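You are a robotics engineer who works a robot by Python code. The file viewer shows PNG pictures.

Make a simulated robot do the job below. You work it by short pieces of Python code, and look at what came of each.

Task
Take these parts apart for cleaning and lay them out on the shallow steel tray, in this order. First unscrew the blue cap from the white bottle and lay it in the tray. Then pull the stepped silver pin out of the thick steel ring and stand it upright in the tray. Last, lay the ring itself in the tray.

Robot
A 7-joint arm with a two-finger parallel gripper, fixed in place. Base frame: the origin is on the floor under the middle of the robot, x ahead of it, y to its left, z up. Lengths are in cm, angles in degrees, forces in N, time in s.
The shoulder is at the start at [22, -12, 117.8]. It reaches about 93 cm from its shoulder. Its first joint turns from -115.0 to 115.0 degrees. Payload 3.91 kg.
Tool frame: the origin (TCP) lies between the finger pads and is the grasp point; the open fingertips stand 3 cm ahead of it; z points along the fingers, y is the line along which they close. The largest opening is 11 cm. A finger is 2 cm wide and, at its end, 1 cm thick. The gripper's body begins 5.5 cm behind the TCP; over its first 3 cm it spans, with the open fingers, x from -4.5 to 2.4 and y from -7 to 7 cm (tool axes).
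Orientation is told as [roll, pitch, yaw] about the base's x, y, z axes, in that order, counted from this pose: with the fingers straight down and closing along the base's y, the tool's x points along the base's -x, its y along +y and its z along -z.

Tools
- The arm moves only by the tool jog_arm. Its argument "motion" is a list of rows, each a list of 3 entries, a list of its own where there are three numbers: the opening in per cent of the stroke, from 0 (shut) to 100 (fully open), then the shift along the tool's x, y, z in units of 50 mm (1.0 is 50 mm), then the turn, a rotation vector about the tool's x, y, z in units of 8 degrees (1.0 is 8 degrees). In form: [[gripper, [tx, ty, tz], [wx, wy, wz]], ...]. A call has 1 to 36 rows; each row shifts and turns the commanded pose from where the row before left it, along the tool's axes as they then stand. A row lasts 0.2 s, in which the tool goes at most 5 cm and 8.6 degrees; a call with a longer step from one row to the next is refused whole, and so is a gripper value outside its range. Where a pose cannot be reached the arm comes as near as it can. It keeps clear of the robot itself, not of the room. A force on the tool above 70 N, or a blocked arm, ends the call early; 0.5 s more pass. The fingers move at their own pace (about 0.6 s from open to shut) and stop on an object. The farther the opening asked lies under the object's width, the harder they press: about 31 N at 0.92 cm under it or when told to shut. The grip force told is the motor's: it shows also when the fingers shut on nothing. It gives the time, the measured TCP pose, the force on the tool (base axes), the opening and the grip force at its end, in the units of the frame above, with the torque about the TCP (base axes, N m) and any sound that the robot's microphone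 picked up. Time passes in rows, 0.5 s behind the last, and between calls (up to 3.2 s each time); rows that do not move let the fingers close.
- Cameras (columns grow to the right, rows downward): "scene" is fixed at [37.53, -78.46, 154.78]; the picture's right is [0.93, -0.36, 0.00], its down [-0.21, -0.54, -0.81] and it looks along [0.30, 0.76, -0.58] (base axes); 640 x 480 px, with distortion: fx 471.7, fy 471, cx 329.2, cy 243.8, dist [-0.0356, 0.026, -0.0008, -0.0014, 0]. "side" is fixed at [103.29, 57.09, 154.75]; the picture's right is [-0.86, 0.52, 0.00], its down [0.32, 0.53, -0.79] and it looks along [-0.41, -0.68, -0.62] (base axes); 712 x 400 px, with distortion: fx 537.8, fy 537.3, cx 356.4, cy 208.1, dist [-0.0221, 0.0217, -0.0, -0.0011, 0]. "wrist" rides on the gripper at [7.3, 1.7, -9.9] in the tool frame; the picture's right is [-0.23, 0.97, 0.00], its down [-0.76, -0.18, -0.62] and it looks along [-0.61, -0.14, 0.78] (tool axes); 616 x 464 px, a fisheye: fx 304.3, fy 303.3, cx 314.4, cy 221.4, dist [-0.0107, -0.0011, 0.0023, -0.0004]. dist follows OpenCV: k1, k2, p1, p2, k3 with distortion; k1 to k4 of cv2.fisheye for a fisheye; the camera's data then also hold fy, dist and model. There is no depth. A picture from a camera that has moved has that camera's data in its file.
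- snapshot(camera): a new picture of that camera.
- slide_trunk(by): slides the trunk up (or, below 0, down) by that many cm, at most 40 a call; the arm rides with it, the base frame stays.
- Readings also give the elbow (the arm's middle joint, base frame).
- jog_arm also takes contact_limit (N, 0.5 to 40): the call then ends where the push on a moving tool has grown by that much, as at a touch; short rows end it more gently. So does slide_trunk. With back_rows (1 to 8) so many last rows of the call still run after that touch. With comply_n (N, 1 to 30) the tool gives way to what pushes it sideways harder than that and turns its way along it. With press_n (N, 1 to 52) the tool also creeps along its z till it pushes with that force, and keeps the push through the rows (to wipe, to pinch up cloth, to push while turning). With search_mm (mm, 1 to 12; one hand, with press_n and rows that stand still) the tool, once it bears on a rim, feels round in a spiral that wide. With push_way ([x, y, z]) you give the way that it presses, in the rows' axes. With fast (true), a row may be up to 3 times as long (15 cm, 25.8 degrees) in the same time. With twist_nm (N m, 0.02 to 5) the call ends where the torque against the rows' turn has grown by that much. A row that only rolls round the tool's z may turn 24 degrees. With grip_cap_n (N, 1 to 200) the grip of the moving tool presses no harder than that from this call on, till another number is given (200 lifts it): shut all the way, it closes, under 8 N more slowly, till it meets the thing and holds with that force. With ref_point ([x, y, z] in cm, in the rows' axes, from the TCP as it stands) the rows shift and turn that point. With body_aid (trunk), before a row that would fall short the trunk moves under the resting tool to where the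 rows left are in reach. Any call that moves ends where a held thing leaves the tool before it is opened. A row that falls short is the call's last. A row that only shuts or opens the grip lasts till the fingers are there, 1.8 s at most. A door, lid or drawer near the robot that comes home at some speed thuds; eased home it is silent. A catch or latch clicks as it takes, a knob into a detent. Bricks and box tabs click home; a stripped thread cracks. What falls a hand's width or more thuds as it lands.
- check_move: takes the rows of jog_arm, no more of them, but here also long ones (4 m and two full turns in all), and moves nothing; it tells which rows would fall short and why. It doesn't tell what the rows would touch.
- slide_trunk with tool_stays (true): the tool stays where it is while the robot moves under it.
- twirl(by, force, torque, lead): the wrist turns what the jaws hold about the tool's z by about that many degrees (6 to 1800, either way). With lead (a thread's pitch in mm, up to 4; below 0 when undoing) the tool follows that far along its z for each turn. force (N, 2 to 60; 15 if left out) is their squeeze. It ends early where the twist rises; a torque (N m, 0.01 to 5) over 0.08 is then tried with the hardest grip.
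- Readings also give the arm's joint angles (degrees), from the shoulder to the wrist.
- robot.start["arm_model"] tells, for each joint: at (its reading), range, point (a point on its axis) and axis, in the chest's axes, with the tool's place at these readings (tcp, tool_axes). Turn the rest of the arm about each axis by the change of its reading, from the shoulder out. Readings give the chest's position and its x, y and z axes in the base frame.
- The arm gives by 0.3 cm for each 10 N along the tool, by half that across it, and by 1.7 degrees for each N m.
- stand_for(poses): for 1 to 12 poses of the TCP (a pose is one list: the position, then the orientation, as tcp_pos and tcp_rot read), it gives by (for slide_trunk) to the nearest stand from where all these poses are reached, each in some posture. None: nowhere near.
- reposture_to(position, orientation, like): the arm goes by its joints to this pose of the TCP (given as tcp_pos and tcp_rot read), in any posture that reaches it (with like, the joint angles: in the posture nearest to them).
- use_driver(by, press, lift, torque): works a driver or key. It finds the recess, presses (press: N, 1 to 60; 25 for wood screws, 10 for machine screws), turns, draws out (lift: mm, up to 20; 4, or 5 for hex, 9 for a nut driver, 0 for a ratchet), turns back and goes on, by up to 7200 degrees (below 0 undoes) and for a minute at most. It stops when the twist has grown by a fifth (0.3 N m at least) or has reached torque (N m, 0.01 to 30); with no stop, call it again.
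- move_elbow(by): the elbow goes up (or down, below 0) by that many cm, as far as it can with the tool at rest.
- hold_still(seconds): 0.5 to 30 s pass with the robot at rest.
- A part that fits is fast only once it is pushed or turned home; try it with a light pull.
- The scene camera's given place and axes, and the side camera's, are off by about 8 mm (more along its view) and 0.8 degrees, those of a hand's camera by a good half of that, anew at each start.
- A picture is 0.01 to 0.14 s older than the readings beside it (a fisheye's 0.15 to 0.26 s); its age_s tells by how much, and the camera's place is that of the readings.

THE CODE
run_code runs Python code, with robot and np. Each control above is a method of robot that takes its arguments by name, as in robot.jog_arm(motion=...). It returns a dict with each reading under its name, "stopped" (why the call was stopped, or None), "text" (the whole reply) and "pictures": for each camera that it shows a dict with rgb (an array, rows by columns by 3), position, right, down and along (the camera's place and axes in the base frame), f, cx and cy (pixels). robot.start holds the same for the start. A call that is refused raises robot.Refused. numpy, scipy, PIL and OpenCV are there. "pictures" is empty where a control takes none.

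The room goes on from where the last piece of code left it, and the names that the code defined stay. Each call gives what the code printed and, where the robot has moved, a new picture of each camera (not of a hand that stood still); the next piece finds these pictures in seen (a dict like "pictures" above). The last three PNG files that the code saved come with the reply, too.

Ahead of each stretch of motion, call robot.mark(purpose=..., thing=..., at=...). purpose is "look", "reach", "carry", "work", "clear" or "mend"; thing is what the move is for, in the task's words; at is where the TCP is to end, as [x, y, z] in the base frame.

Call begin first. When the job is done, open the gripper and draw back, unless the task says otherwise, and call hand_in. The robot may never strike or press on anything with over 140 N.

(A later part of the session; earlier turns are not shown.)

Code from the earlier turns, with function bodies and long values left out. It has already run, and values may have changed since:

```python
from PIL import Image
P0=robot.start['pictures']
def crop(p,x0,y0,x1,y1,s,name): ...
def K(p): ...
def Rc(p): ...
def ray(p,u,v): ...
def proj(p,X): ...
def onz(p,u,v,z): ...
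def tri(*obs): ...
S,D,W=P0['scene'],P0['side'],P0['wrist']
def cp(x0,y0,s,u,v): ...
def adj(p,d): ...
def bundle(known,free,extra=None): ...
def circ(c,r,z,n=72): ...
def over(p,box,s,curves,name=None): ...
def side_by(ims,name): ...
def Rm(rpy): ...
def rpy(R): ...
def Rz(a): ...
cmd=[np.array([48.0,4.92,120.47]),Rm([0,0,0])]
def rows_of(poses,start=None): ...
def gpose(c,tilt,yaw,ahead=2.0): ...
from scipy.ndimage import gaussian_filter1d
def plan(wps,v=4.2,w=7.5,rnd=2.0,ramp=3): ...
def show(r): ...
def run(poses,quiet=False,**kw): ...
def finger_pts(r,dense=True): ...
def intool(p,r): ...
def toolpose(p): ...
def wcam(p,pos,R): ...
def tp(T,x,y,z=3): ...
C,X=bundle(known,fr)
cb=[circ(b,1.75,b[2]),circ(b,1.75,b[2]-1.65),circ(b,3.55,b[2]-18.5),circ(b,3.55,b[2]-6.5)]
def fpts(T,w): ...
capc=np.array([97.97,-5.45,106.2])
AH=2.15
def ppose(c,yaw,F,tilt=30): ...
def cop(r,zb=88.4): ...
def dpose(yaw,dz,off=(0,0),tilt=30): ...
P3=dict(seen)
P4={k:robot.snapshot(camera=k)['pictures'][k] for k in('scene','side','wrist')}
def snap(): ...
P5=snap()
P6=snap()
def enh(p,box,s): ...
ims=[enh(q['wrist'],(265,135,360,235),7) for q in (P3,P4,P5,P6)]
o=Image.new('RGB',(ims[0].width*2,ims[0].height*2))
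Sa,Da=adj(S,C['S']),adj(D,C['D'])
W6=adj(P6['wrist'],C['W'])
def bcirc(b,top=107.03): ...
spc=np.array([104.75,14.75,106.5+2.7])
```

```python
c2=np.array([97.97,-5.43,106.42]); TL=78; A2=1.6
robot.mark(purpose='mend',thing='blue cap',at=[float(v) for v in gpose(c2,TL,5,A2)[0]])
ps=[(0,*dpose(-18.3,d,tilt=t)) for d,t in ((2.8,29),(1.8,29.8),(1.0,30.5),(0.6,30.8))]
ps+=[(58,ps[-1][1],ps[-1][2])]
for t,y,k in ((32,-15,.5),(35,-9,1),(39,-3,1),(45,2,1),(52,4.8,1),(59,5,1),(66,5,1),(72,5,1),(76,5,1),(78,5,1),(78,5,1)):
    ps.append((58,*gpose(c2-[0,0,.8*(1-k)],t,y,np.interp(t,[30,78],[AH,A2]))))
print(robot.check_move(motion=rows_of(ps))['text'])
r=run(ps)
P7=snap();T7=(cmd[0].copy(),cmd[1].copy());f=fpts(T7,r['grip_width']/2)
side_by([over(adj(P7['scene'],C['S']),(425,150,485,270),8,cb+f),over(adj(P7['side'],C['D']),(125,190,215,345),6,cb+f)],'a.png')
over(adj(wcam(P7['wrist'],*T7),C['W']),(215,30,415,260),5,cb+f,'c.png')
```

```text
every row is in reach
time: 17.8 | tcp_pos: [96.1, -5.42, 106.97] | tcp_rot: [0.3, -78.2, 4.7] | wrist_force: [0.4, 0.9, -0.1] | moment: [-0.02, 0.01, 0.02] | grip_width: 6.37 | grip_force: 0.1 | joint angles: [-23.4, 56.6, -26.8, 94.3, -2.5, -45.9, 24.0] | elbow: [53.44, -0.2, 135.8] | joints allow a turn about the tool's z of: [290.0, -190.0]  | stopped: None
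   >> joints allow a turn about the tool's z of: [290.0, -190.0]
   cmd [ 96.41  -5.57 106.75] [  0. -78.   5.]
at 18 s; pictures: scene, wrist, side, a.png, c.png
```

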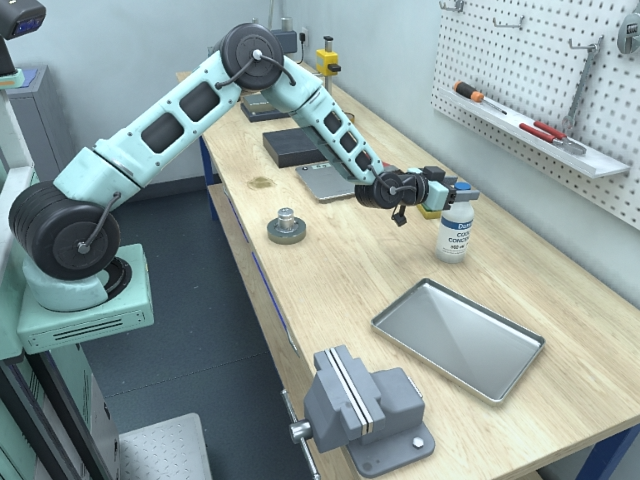

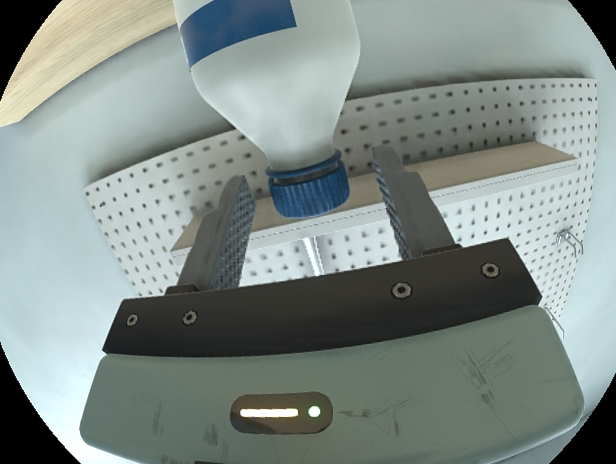

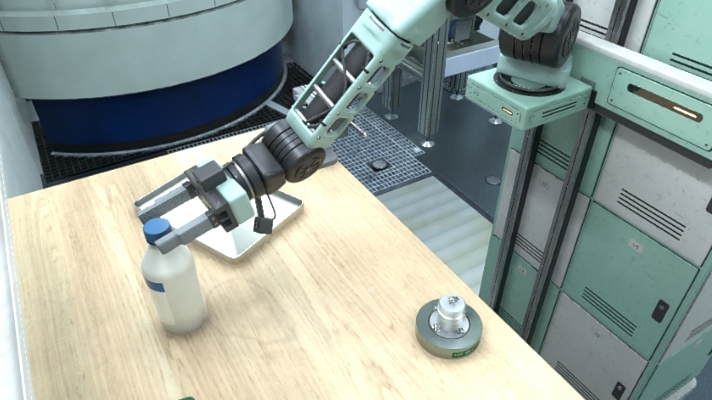

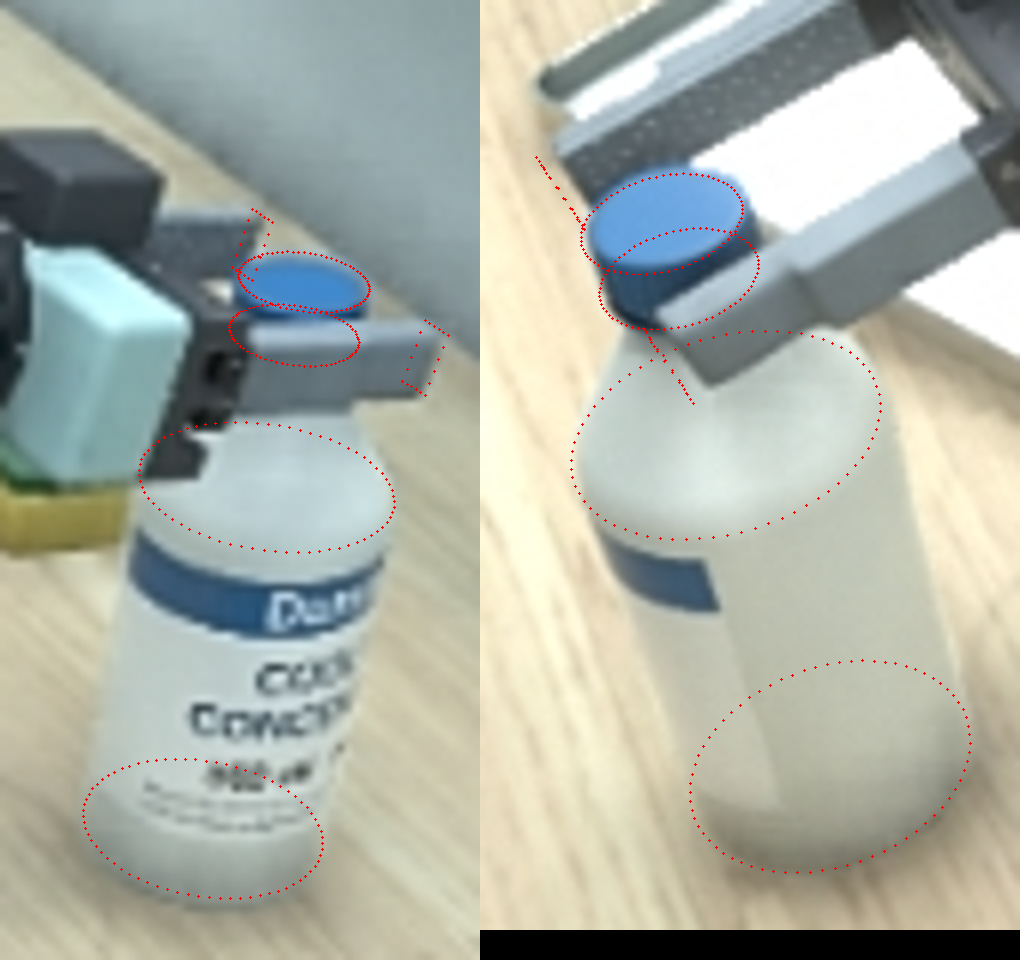

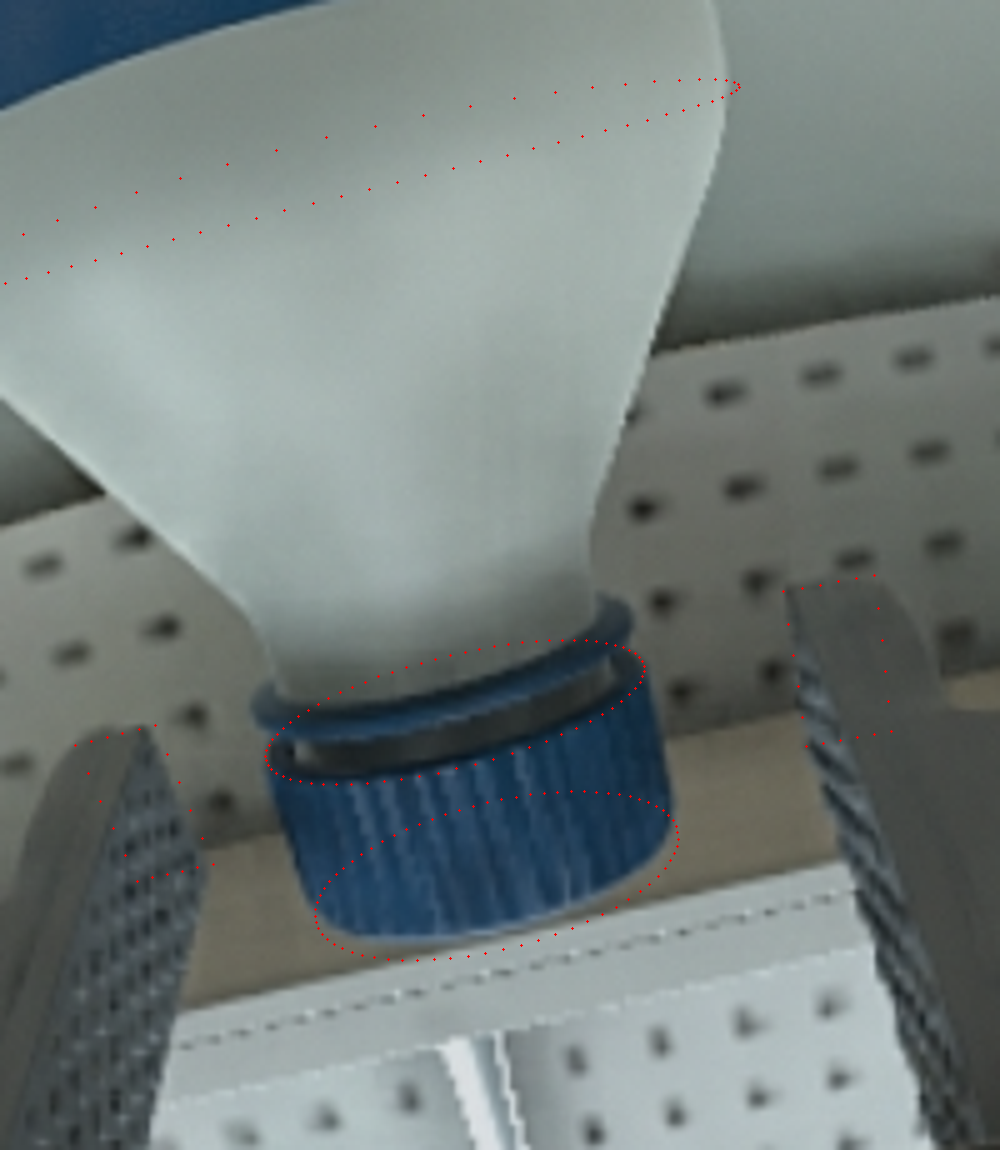

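```python
c2=np.array([98.02,-5.47,106.3])
p,R=gpose(c2,TL,5,A2)
sp=np.array([104.9,14.7,106.3])
robot.mark(purpose='reach',thing='white bottle',at=[float(v) for v in p])
r=run([(45,p,R),(0,p,R),(0,p,R)])
robot.mark(purpose='carry',thing='white bottle',at=[float(v) for v in gpose(sp+[0,0,2.7],TL,-8,A2)[0]])
ps=plan([(0,*gpose(c2+[0.3,1,5.2],TL,4,A2)),(0,*gpose(sp+[0,0,5.2],TL,-8,A2)),(0,*gpose(sp+[0,0,4.1],TL,-8,A2))],v=2.6,rnd=1.2)
ps+=[ps[-1]]*3
print(robot.check_move(motion=rows_of(ps))['text'])
r=run(ps)
P8=snap()
spq=np.array([[102.5,20,90.9],[109.0,19,90.9],[107.2,9.7,90.9],[100.6,10.6,90.9],[102.5,20,90.9]]);spq=np.concatenate([np.linspace(spq[i],spq[i+1],12) for i in range(4)])
side_by([over(adj(P8['scene'],C['S']),(395,110,475,230),8,[spq,circ(sp,3.55,90.9)]),over(adj(P8['side'],C['D']),(95,280,235,400),5,[spq])],'a.png')
```

```text
time: 18.9 | tcp_pos: [96.34, -5.47, 106.83] | tcp_rot: [0.4, -78.2, 4.6] | wrist_force: [-0.5, -0.6, -0.4] | mean force: [0.64, -0.33, 0.18] | moment: [-0.06, -0.03, 0.01] | grip_width: 3.46 | grip_force: 30.6 | joint angles: [-23.3, 56.8, -26.7, 94.0, -2.5, -45.9, 24.0] | elbow: [53.48, -0.31, 135.59] | joints allow a turn about the tool's z of: [290.0, -190.0]  | stopped: None
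   >> mean force: [0.64, -0.33, 0.18]
   >> joints allow a turn about the tool's z of: [290.0, -190.0]
   cmd [ 96.46  -5.61 106.63] [  0. -78.   5.]
every row is in reach
time: 22.4 | tcp_pos: [103.19, 15.1, 110.74] | tcp_rot: [0.0, -78.0, -8.2] | wrist_force: [-0.2, 0.6, -3.3] | mean force: [-0.18, -0.1, -3.35] | moment: [0.04, 0.04, 0.02] | grip_width: 3.46 | grip_force: 30.6 | joint angles: [-50.2, 94.2, -93.5, 51.6, 66.0, 13.9, 30.2] | elbow: [49.0, 14.88, 115.58] | joints allow a turn about the tool's z of: [150.0, -300.0]  | stopped: None
   >> mean force: [-0.18, -0.1, -3.35]
   >> joints allow a turn about the tool's z of: [150.0, -300.0]
   cmd [103.35  14.92 110.73] [  0. -78.  -8.]
at 22 s; pictures: scene, wrist, side, a.png
```

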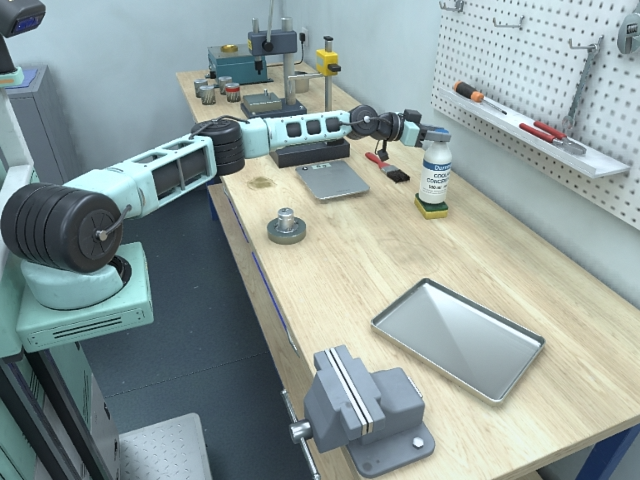

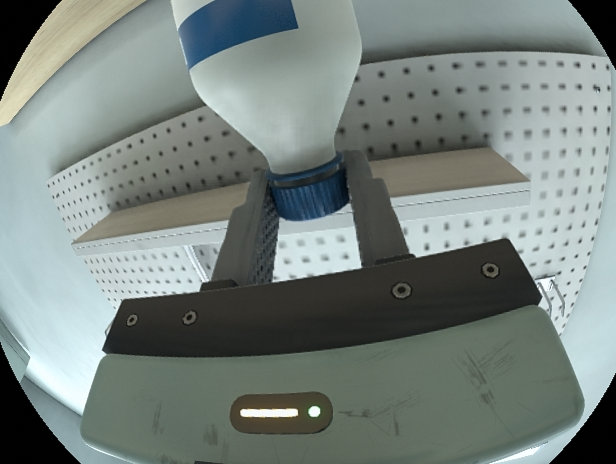

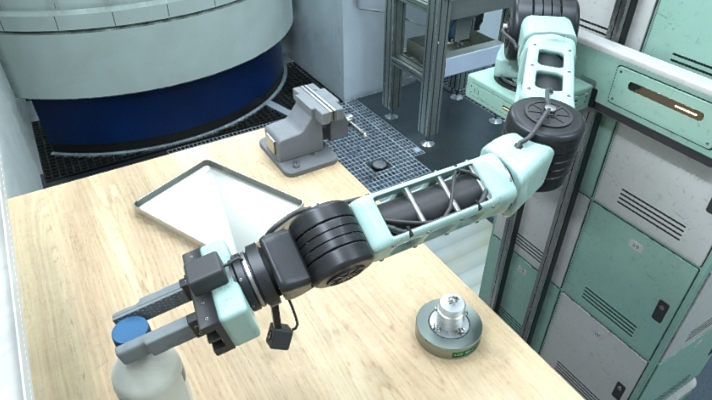

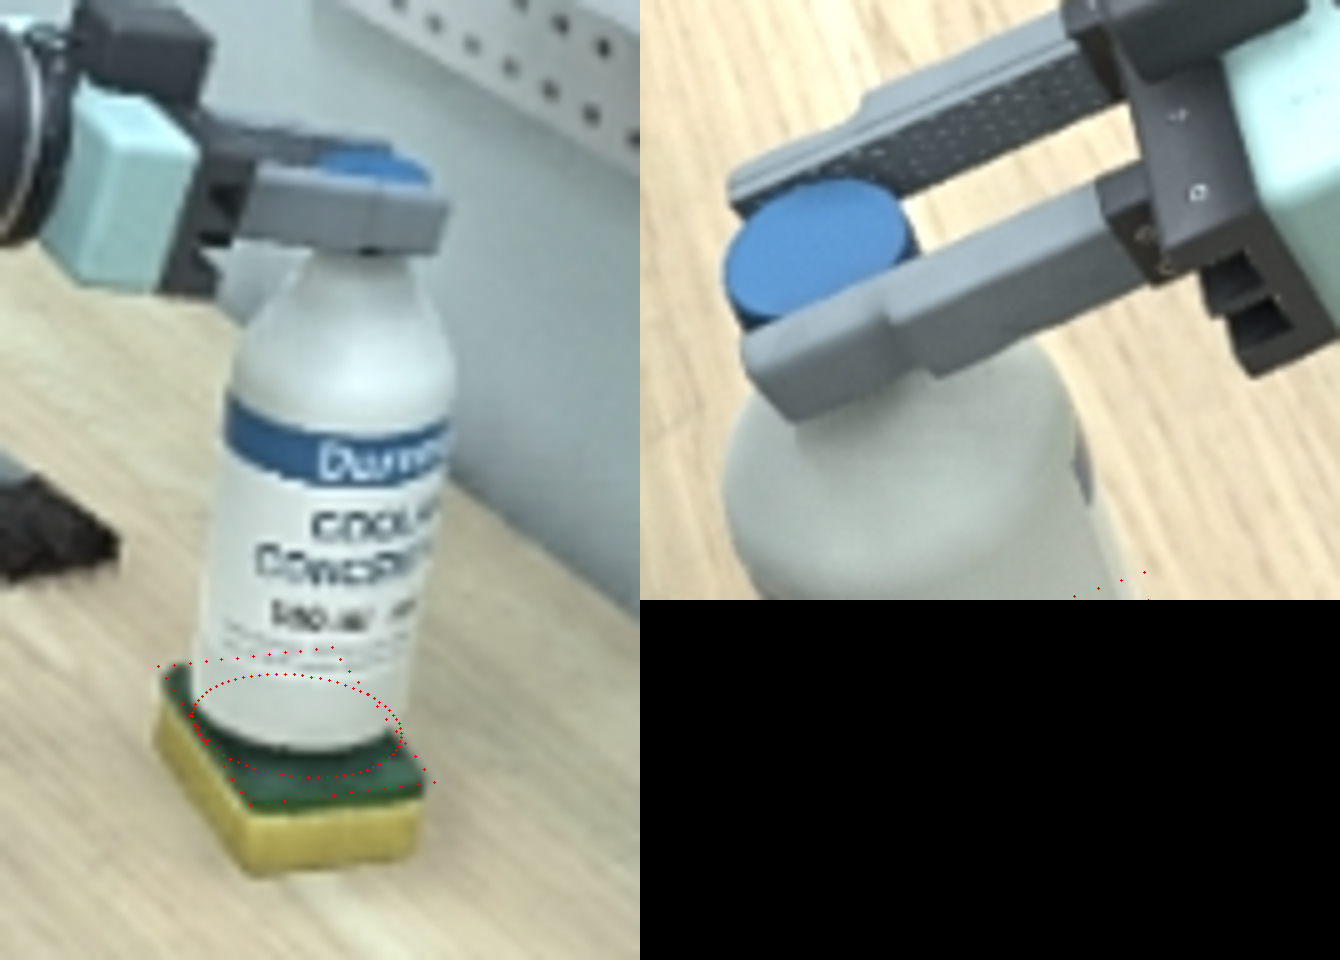

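```python
sp=np.array([104.8,14.65,106.3])
robot.mark(purpose='work',thing='blue cap',at=[float(v) for v in gpose(sp+[0,0,2.7],TL,8,A2)[0]])
r=run([(0,*gpose(sp+[0,0,h],t,-8,A2)) for h,t in ((3.6,78),(3.1,78),(2.7,78),(2.2,77.7),(1.7,77.3),(1.2,77),(1.0,76.8),(1.0,76.8),(1.0,76.8),(1.0,76.8))]);print(cop(r,91))
```

```text
time: 24.5 | tcp_pos: [103.09, 15.01, 109.05] | tcp_rot: [-0.4, -78.2, -7.5] | wrist_force: [-0.3, -0.1, 19.3] | mean force: [-0.44, 0.53, 18.98] | moment: [-0.05, -0.25, -0.01] | grip_width: 3.46 | grip_force: 30.8 | joint angles: [-50.2, 96.1, -93.6, 51.6, 65.6, 12.5, 32.1] | elbow: [49.03, 14.95, 114.04] | joints allow a turn about the tool's z of: [140.0, -300.0]  | stopped: None
   >> mean force: [-0.44, 0.53, 18.98]
   >> joints allow a turn about the tool's z of: [140.0, -300.0]
   cmd [103.26  14.87 107.67] [ -0.  -76.8  -8. ]
[104.83  14.24]
at 25 s; pictures: scene, wrist, side
```

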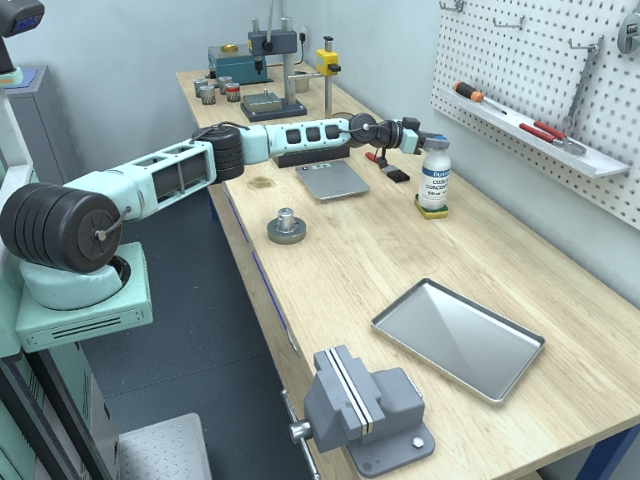

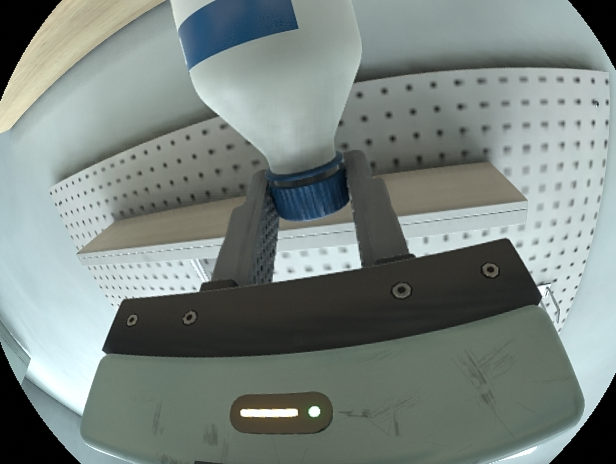

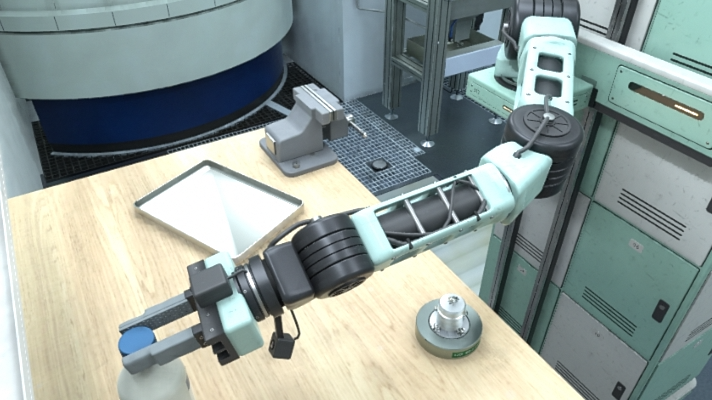

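```python
P9=dict(seen)
ps=[(0,*gpose(sp+[0,0,h],t,y,A2)) for h,t,y in ((0.6,76.5,-8),(0.25,76.2,-8),(0.25,76.2,-6),(0.25,76.2,-3),(0.25,76.2,0),(0.25,76.2,3),(0.25,76.2,6))]
r=run(ps);print(cop(r,91))
P10=snap()
side_by([over(q['scene'],(395,120,475,230),8,[]) for q in(P9,P10)],'a.png')
side_by([over(q['wrist'],(165,0,415,240),3,[]) for q in(P9,P10)],'b.png')
```

```text
time: 26.4 | tcp_pos: [103.11, 14.59, 108.74] | tcp_rot: [-1.0, -78.1, 6.3] | wrist_force: [-0.2, -0.1, 24.3] | moment: [-0.06, -0.46, -0.26] | grip_width: 3.46 | grip_force: 31.5 | joint angles: [-37.1, 70.1, -33.2, 60.4, 31.3, -19.3, 4.7] | elbow: [52.58, 8.65, 127.68] | joints allow a turn about the tool's z of: [300.0, -260.0]  | stopped: None
   >> joints allow a turn about the tool's z of: [300.0, -260.0]
   cmd [103.25  14.49 106.93] [  0.  -76.2   6. ]
[105.15  14.42]
at 26 s; pictures: scene, wrist, side, a.png, b.png
```

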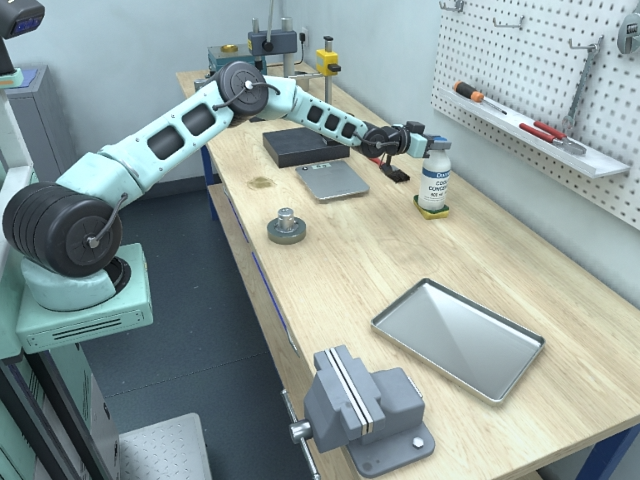

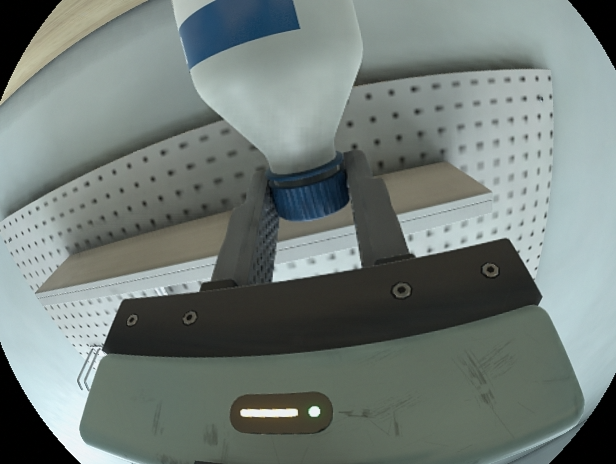

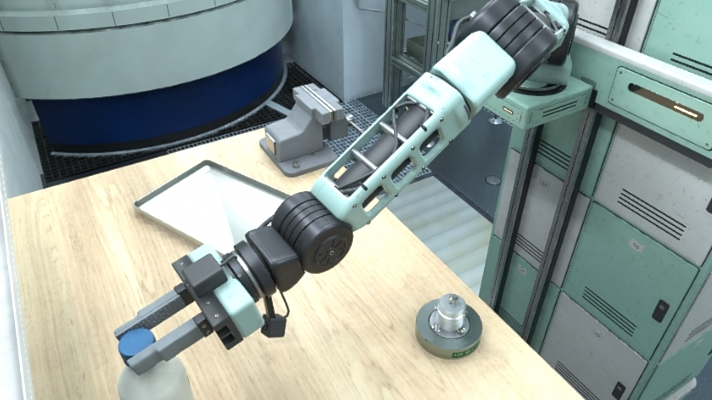

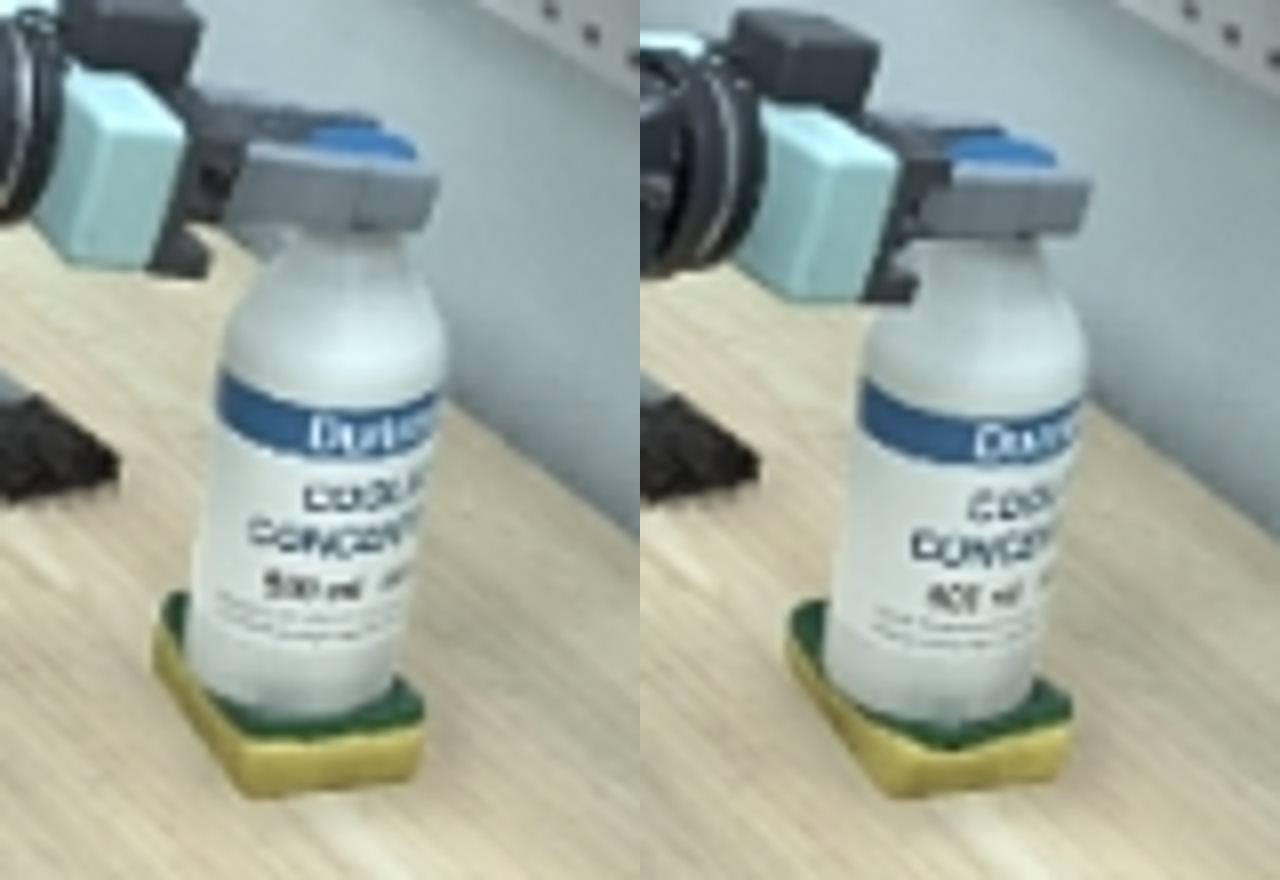

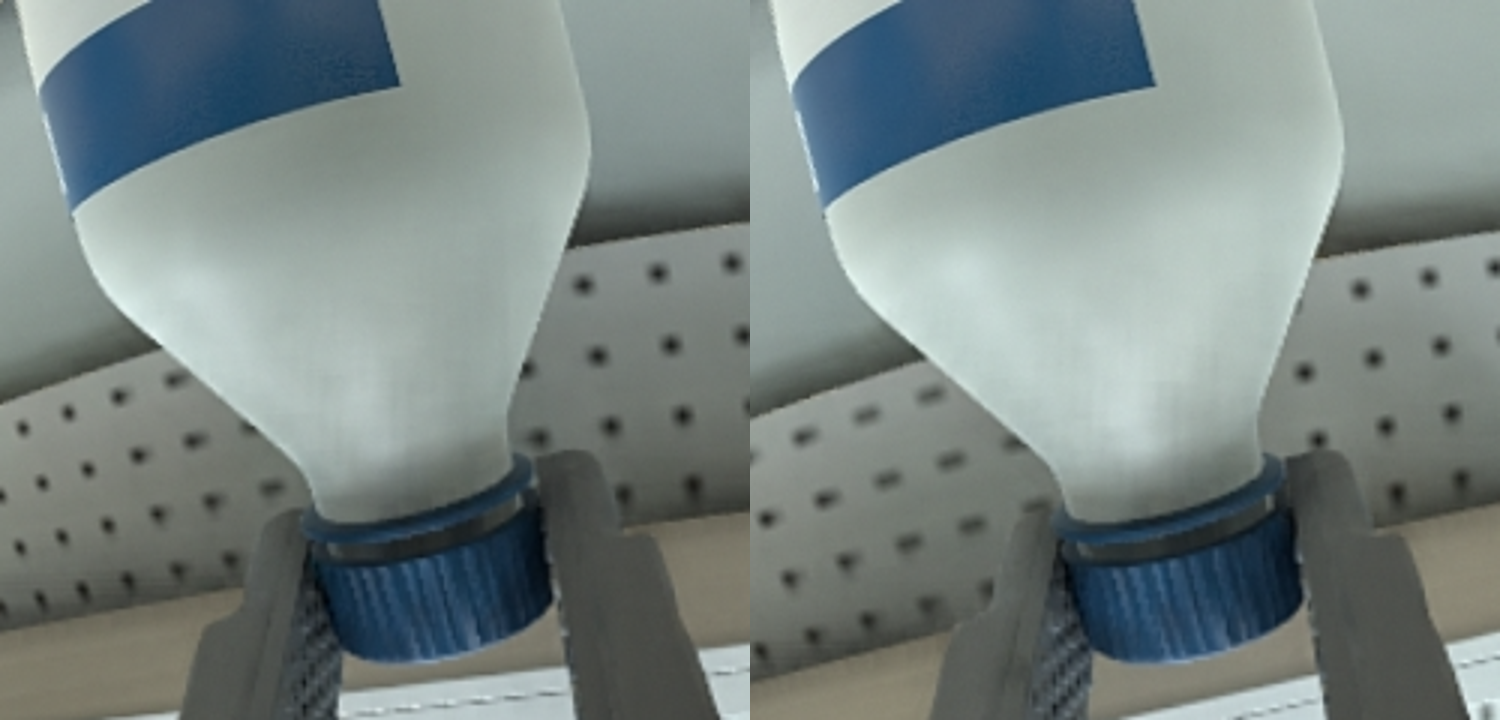

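```python
ps=[(0,*gpose(sp+[0,0,h],t,y,A2)) for h,t,y in ((-0.1,75.9,7),(-0.45,75.6,9),(-0.5,75.6,12),(-0.5,75.6,15.5),(-0.5,75.6,19),(-0.5,75.6,22))]
r=run(ps);print(cop(r,90.3))
P11=snap()
side_by([over(q['scene'],(395,120,475,230),8,[]) for q in(P10,P11)],'a.png')
side_by([over(q['wrist'],(165,0,415,240),3,[]) for q in(P10,P11)],'b.png')
```

```text
time: 28.2 | tcp_pos: [103.38, 14.12, 108.49] | tcp_rot: [-0.7, -78.0, 22.0] | wrist_force: [0.4, 0.1, 28.1] | moment: [0.16, -0.48, -0.35] | grip_width: 3.46 | grip_force: 30.7 | joint angles: [-20.6, 65.5, -7.6, 62.1, -11.9, -26.4, 16.5] | elbow: [55.91, 0.34, 130.36] | joints allow a turn about the tool's z of: [320.0, -260.0]  | stopped: None
   >> joints allow a turn about the tool's z of: [320.0, -260.0]
   cmd [103.36  14.07 106.2 ] [  0.  -75.6  22. ]
[104.83  14.62]
at 28 s; pictures: scene, wrist, side, a.png, b.png
```

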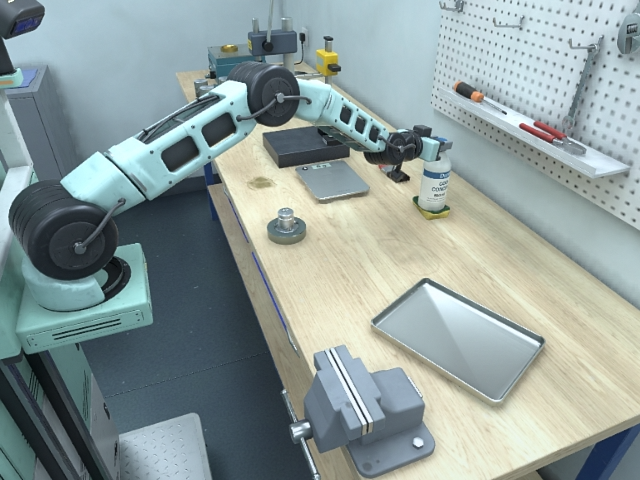

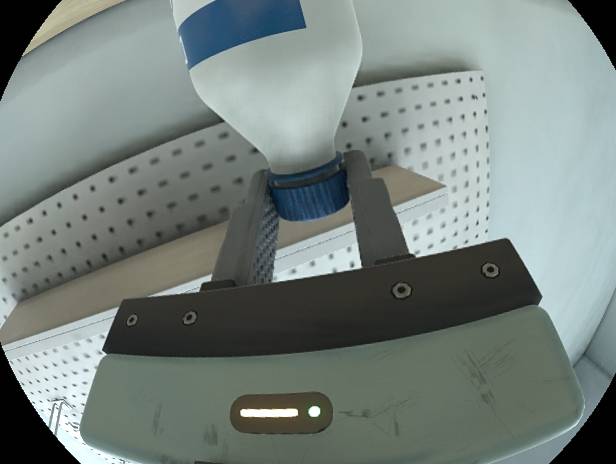

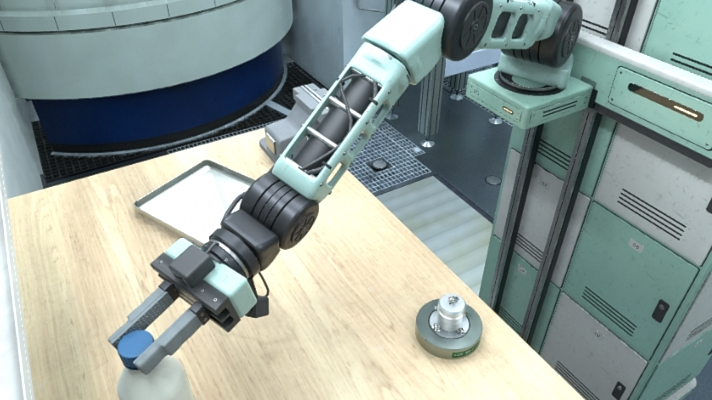

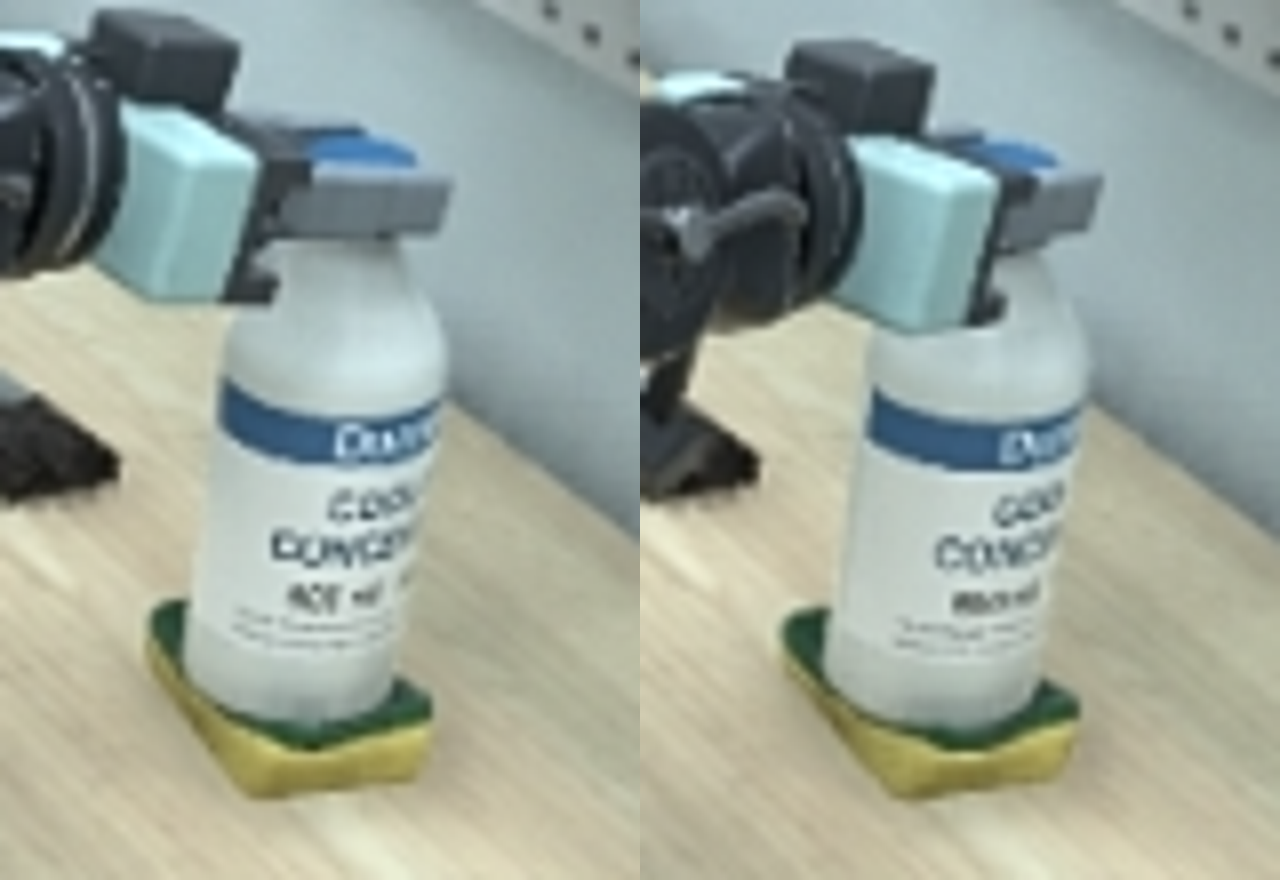

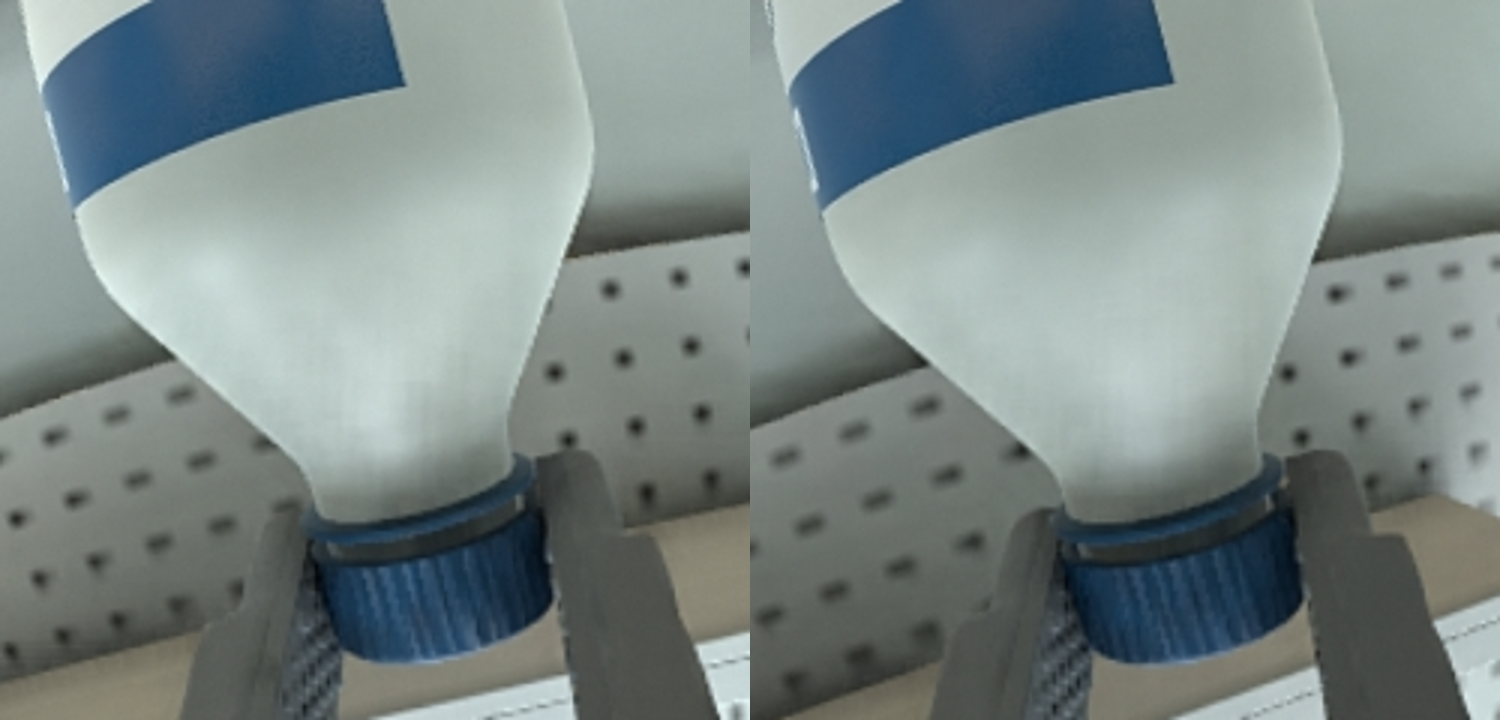

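```python
ims=[enh(q['wrist'],(262,150,357,228),7) for q in (P8,P9,P10,P11)]
o=Image.new('RGB',(ims[0].width*2,ims[0].height*2))
for i,im in enumerate(ims): o.paste(im,((i%2)*im.width,(i//2)*im.height))
o.save('a.png')
from scipy.ndimage import map_coordinates
def ribs(q):
    g=q['wrist']['rgb'].astype(float).sum(2); t=np.linspace(-30,30,601); o=0
    for s in np.linspace(-8,8,17):
        o=o+map_coordinates(g,[202-0.2*t+s*.98,311+t*.98+0.2*s],order=3)
    return o-gaussian_filter1d(o,50)
rb=[ribs(q) for q in(P8,P9,P10,P11)]
for i in range(3):
    cc=[np.corrcoef(rb[i][80:-80],rb[i+1][80+k:601-80+k])[0,1] for k in range(-70,71)];print((np.argmax(cc)-70)/10,max(cc))
def edge(q,row=15):
    g=q['wrist']['rgb'][row-3:row+4,:,0].astype(float).mean(0); d=np.diff(g[260:350]); i=d.argmax(); return 260+(d[i-2:i+3]*np.arange(i-2,i+3)).sum()/d[i-2:i+3].sum()
print([round(edge(q),2) for q in(P7,P8,P9,P10,P11,seen)])
```

```text
0.0 0.9956893523297796
-0.1 0.9049301936970152
0.0 0.8980634168351236
[np.float64(292.97), np.float64(294.28), np.float64(294.23), np.float64(295.84), np.float64(302.4), np.float64(302.4)]
at 28 s; pictures: a.png
```

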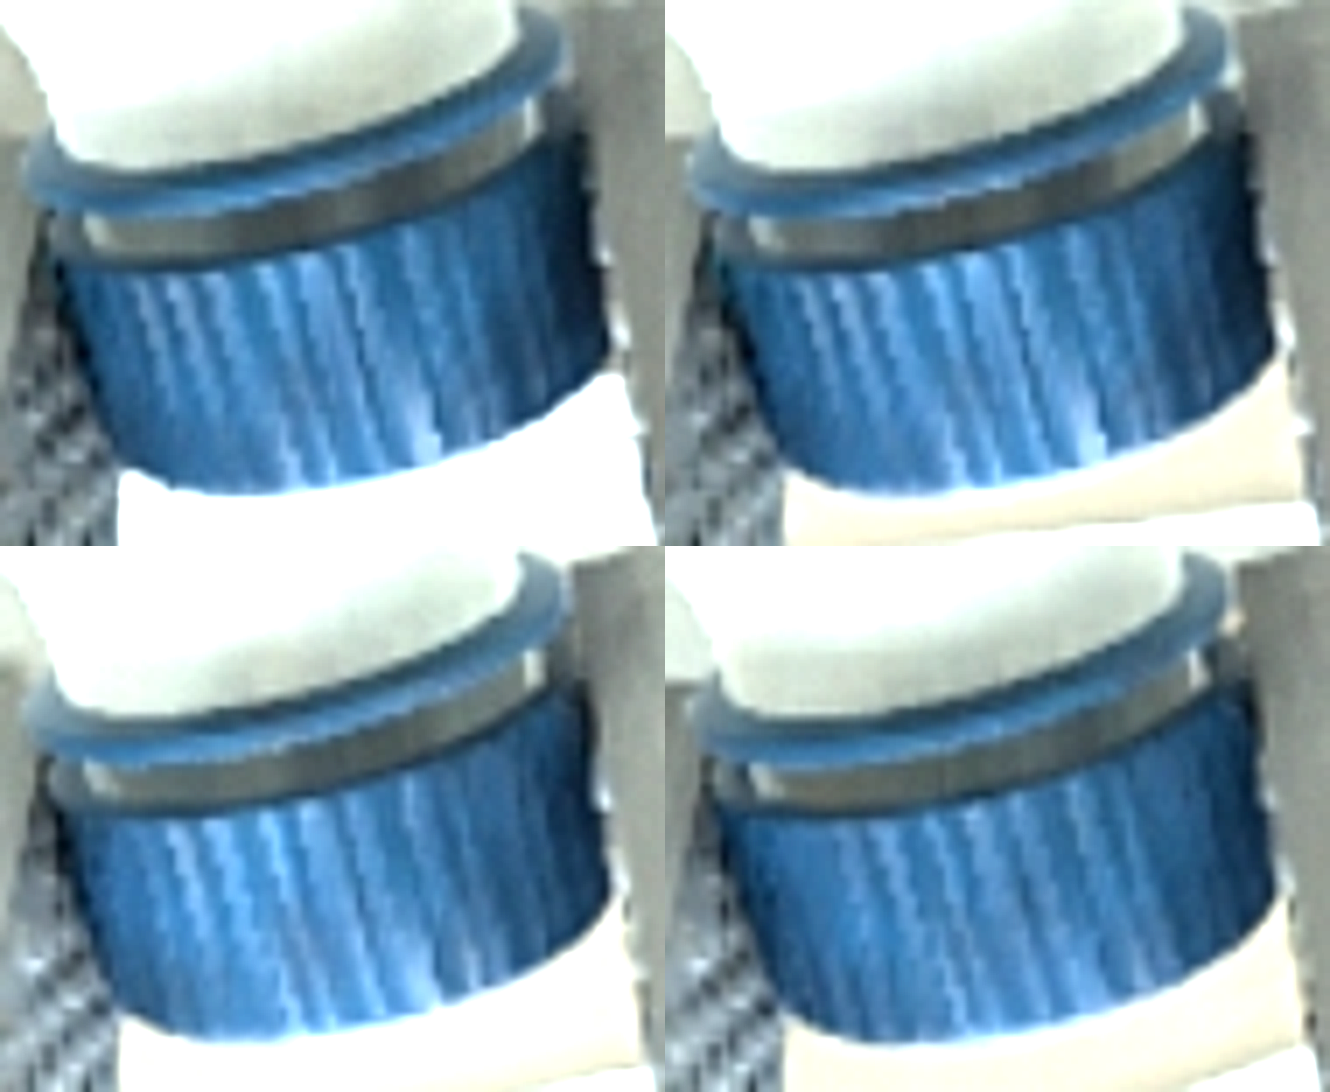

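```python
ps=[(0,*gpose(sp+[0,0,h],t,y,A2)) for h,t,y in ((-1.0,75.3,22),(-1.5,75.0,22),(-1.8,74.8,23),(-1.8,74.8,26),(-1.8,74.8,29.5),(-1.8,74.8,33),(-1.8,74.8,36))]
r=run(ps);print(cop(r,90.))
P12=snap()
side_by([over(q['scene'],(395,120,475,230),8,[]) for q in(P11,P12)],'a.png')
side_by([over(q['wrist'],(165,0,415,240),3,[]) for q in(P11,P12)],'b.png')
def ribshift(a,b):
    a,b=ribs(a),ribs(b);cc=[np.corrcoef(a[80:-80],b[80+k:601-80+k])[0,1] for k in range(-70,71)];return (np.argmax(cc)-70)/10,round(max(cc),2)
print(edge(P12),ribshift(P11,P12))
```

```text
time: 30.1 | tcp_pos: [103.68, 13.96, 108.07] | tcp_rot: [-1.8, -78.2, 37.6] | wrist_force: [0.0, 0.9, 42.7] | moment: [0.39, -0.49, -0.16] | grip_width: 3.46 | grip_force: 30.7 | joint angles: [-8.4, 68.9, 8.7, 55.8, -51.8, -28.0, 34.1] | elbow: [58.52, -5.86, 128.19] | joints allow a turn about the tool's z of: [360.0, -290.0]  | stopped: None
   >> joints allow a turn about the tool's z of: [360.0, -290.0]
   cmd [103.55  13.74 104.92] [  0.  -74.8  36. ]
[104.83  14.49]
335.22989949748745 (np.float64(1.7), np.float64(0.9))
at 30 s; pictures: scene, wrist, side, a.png, b.png
```

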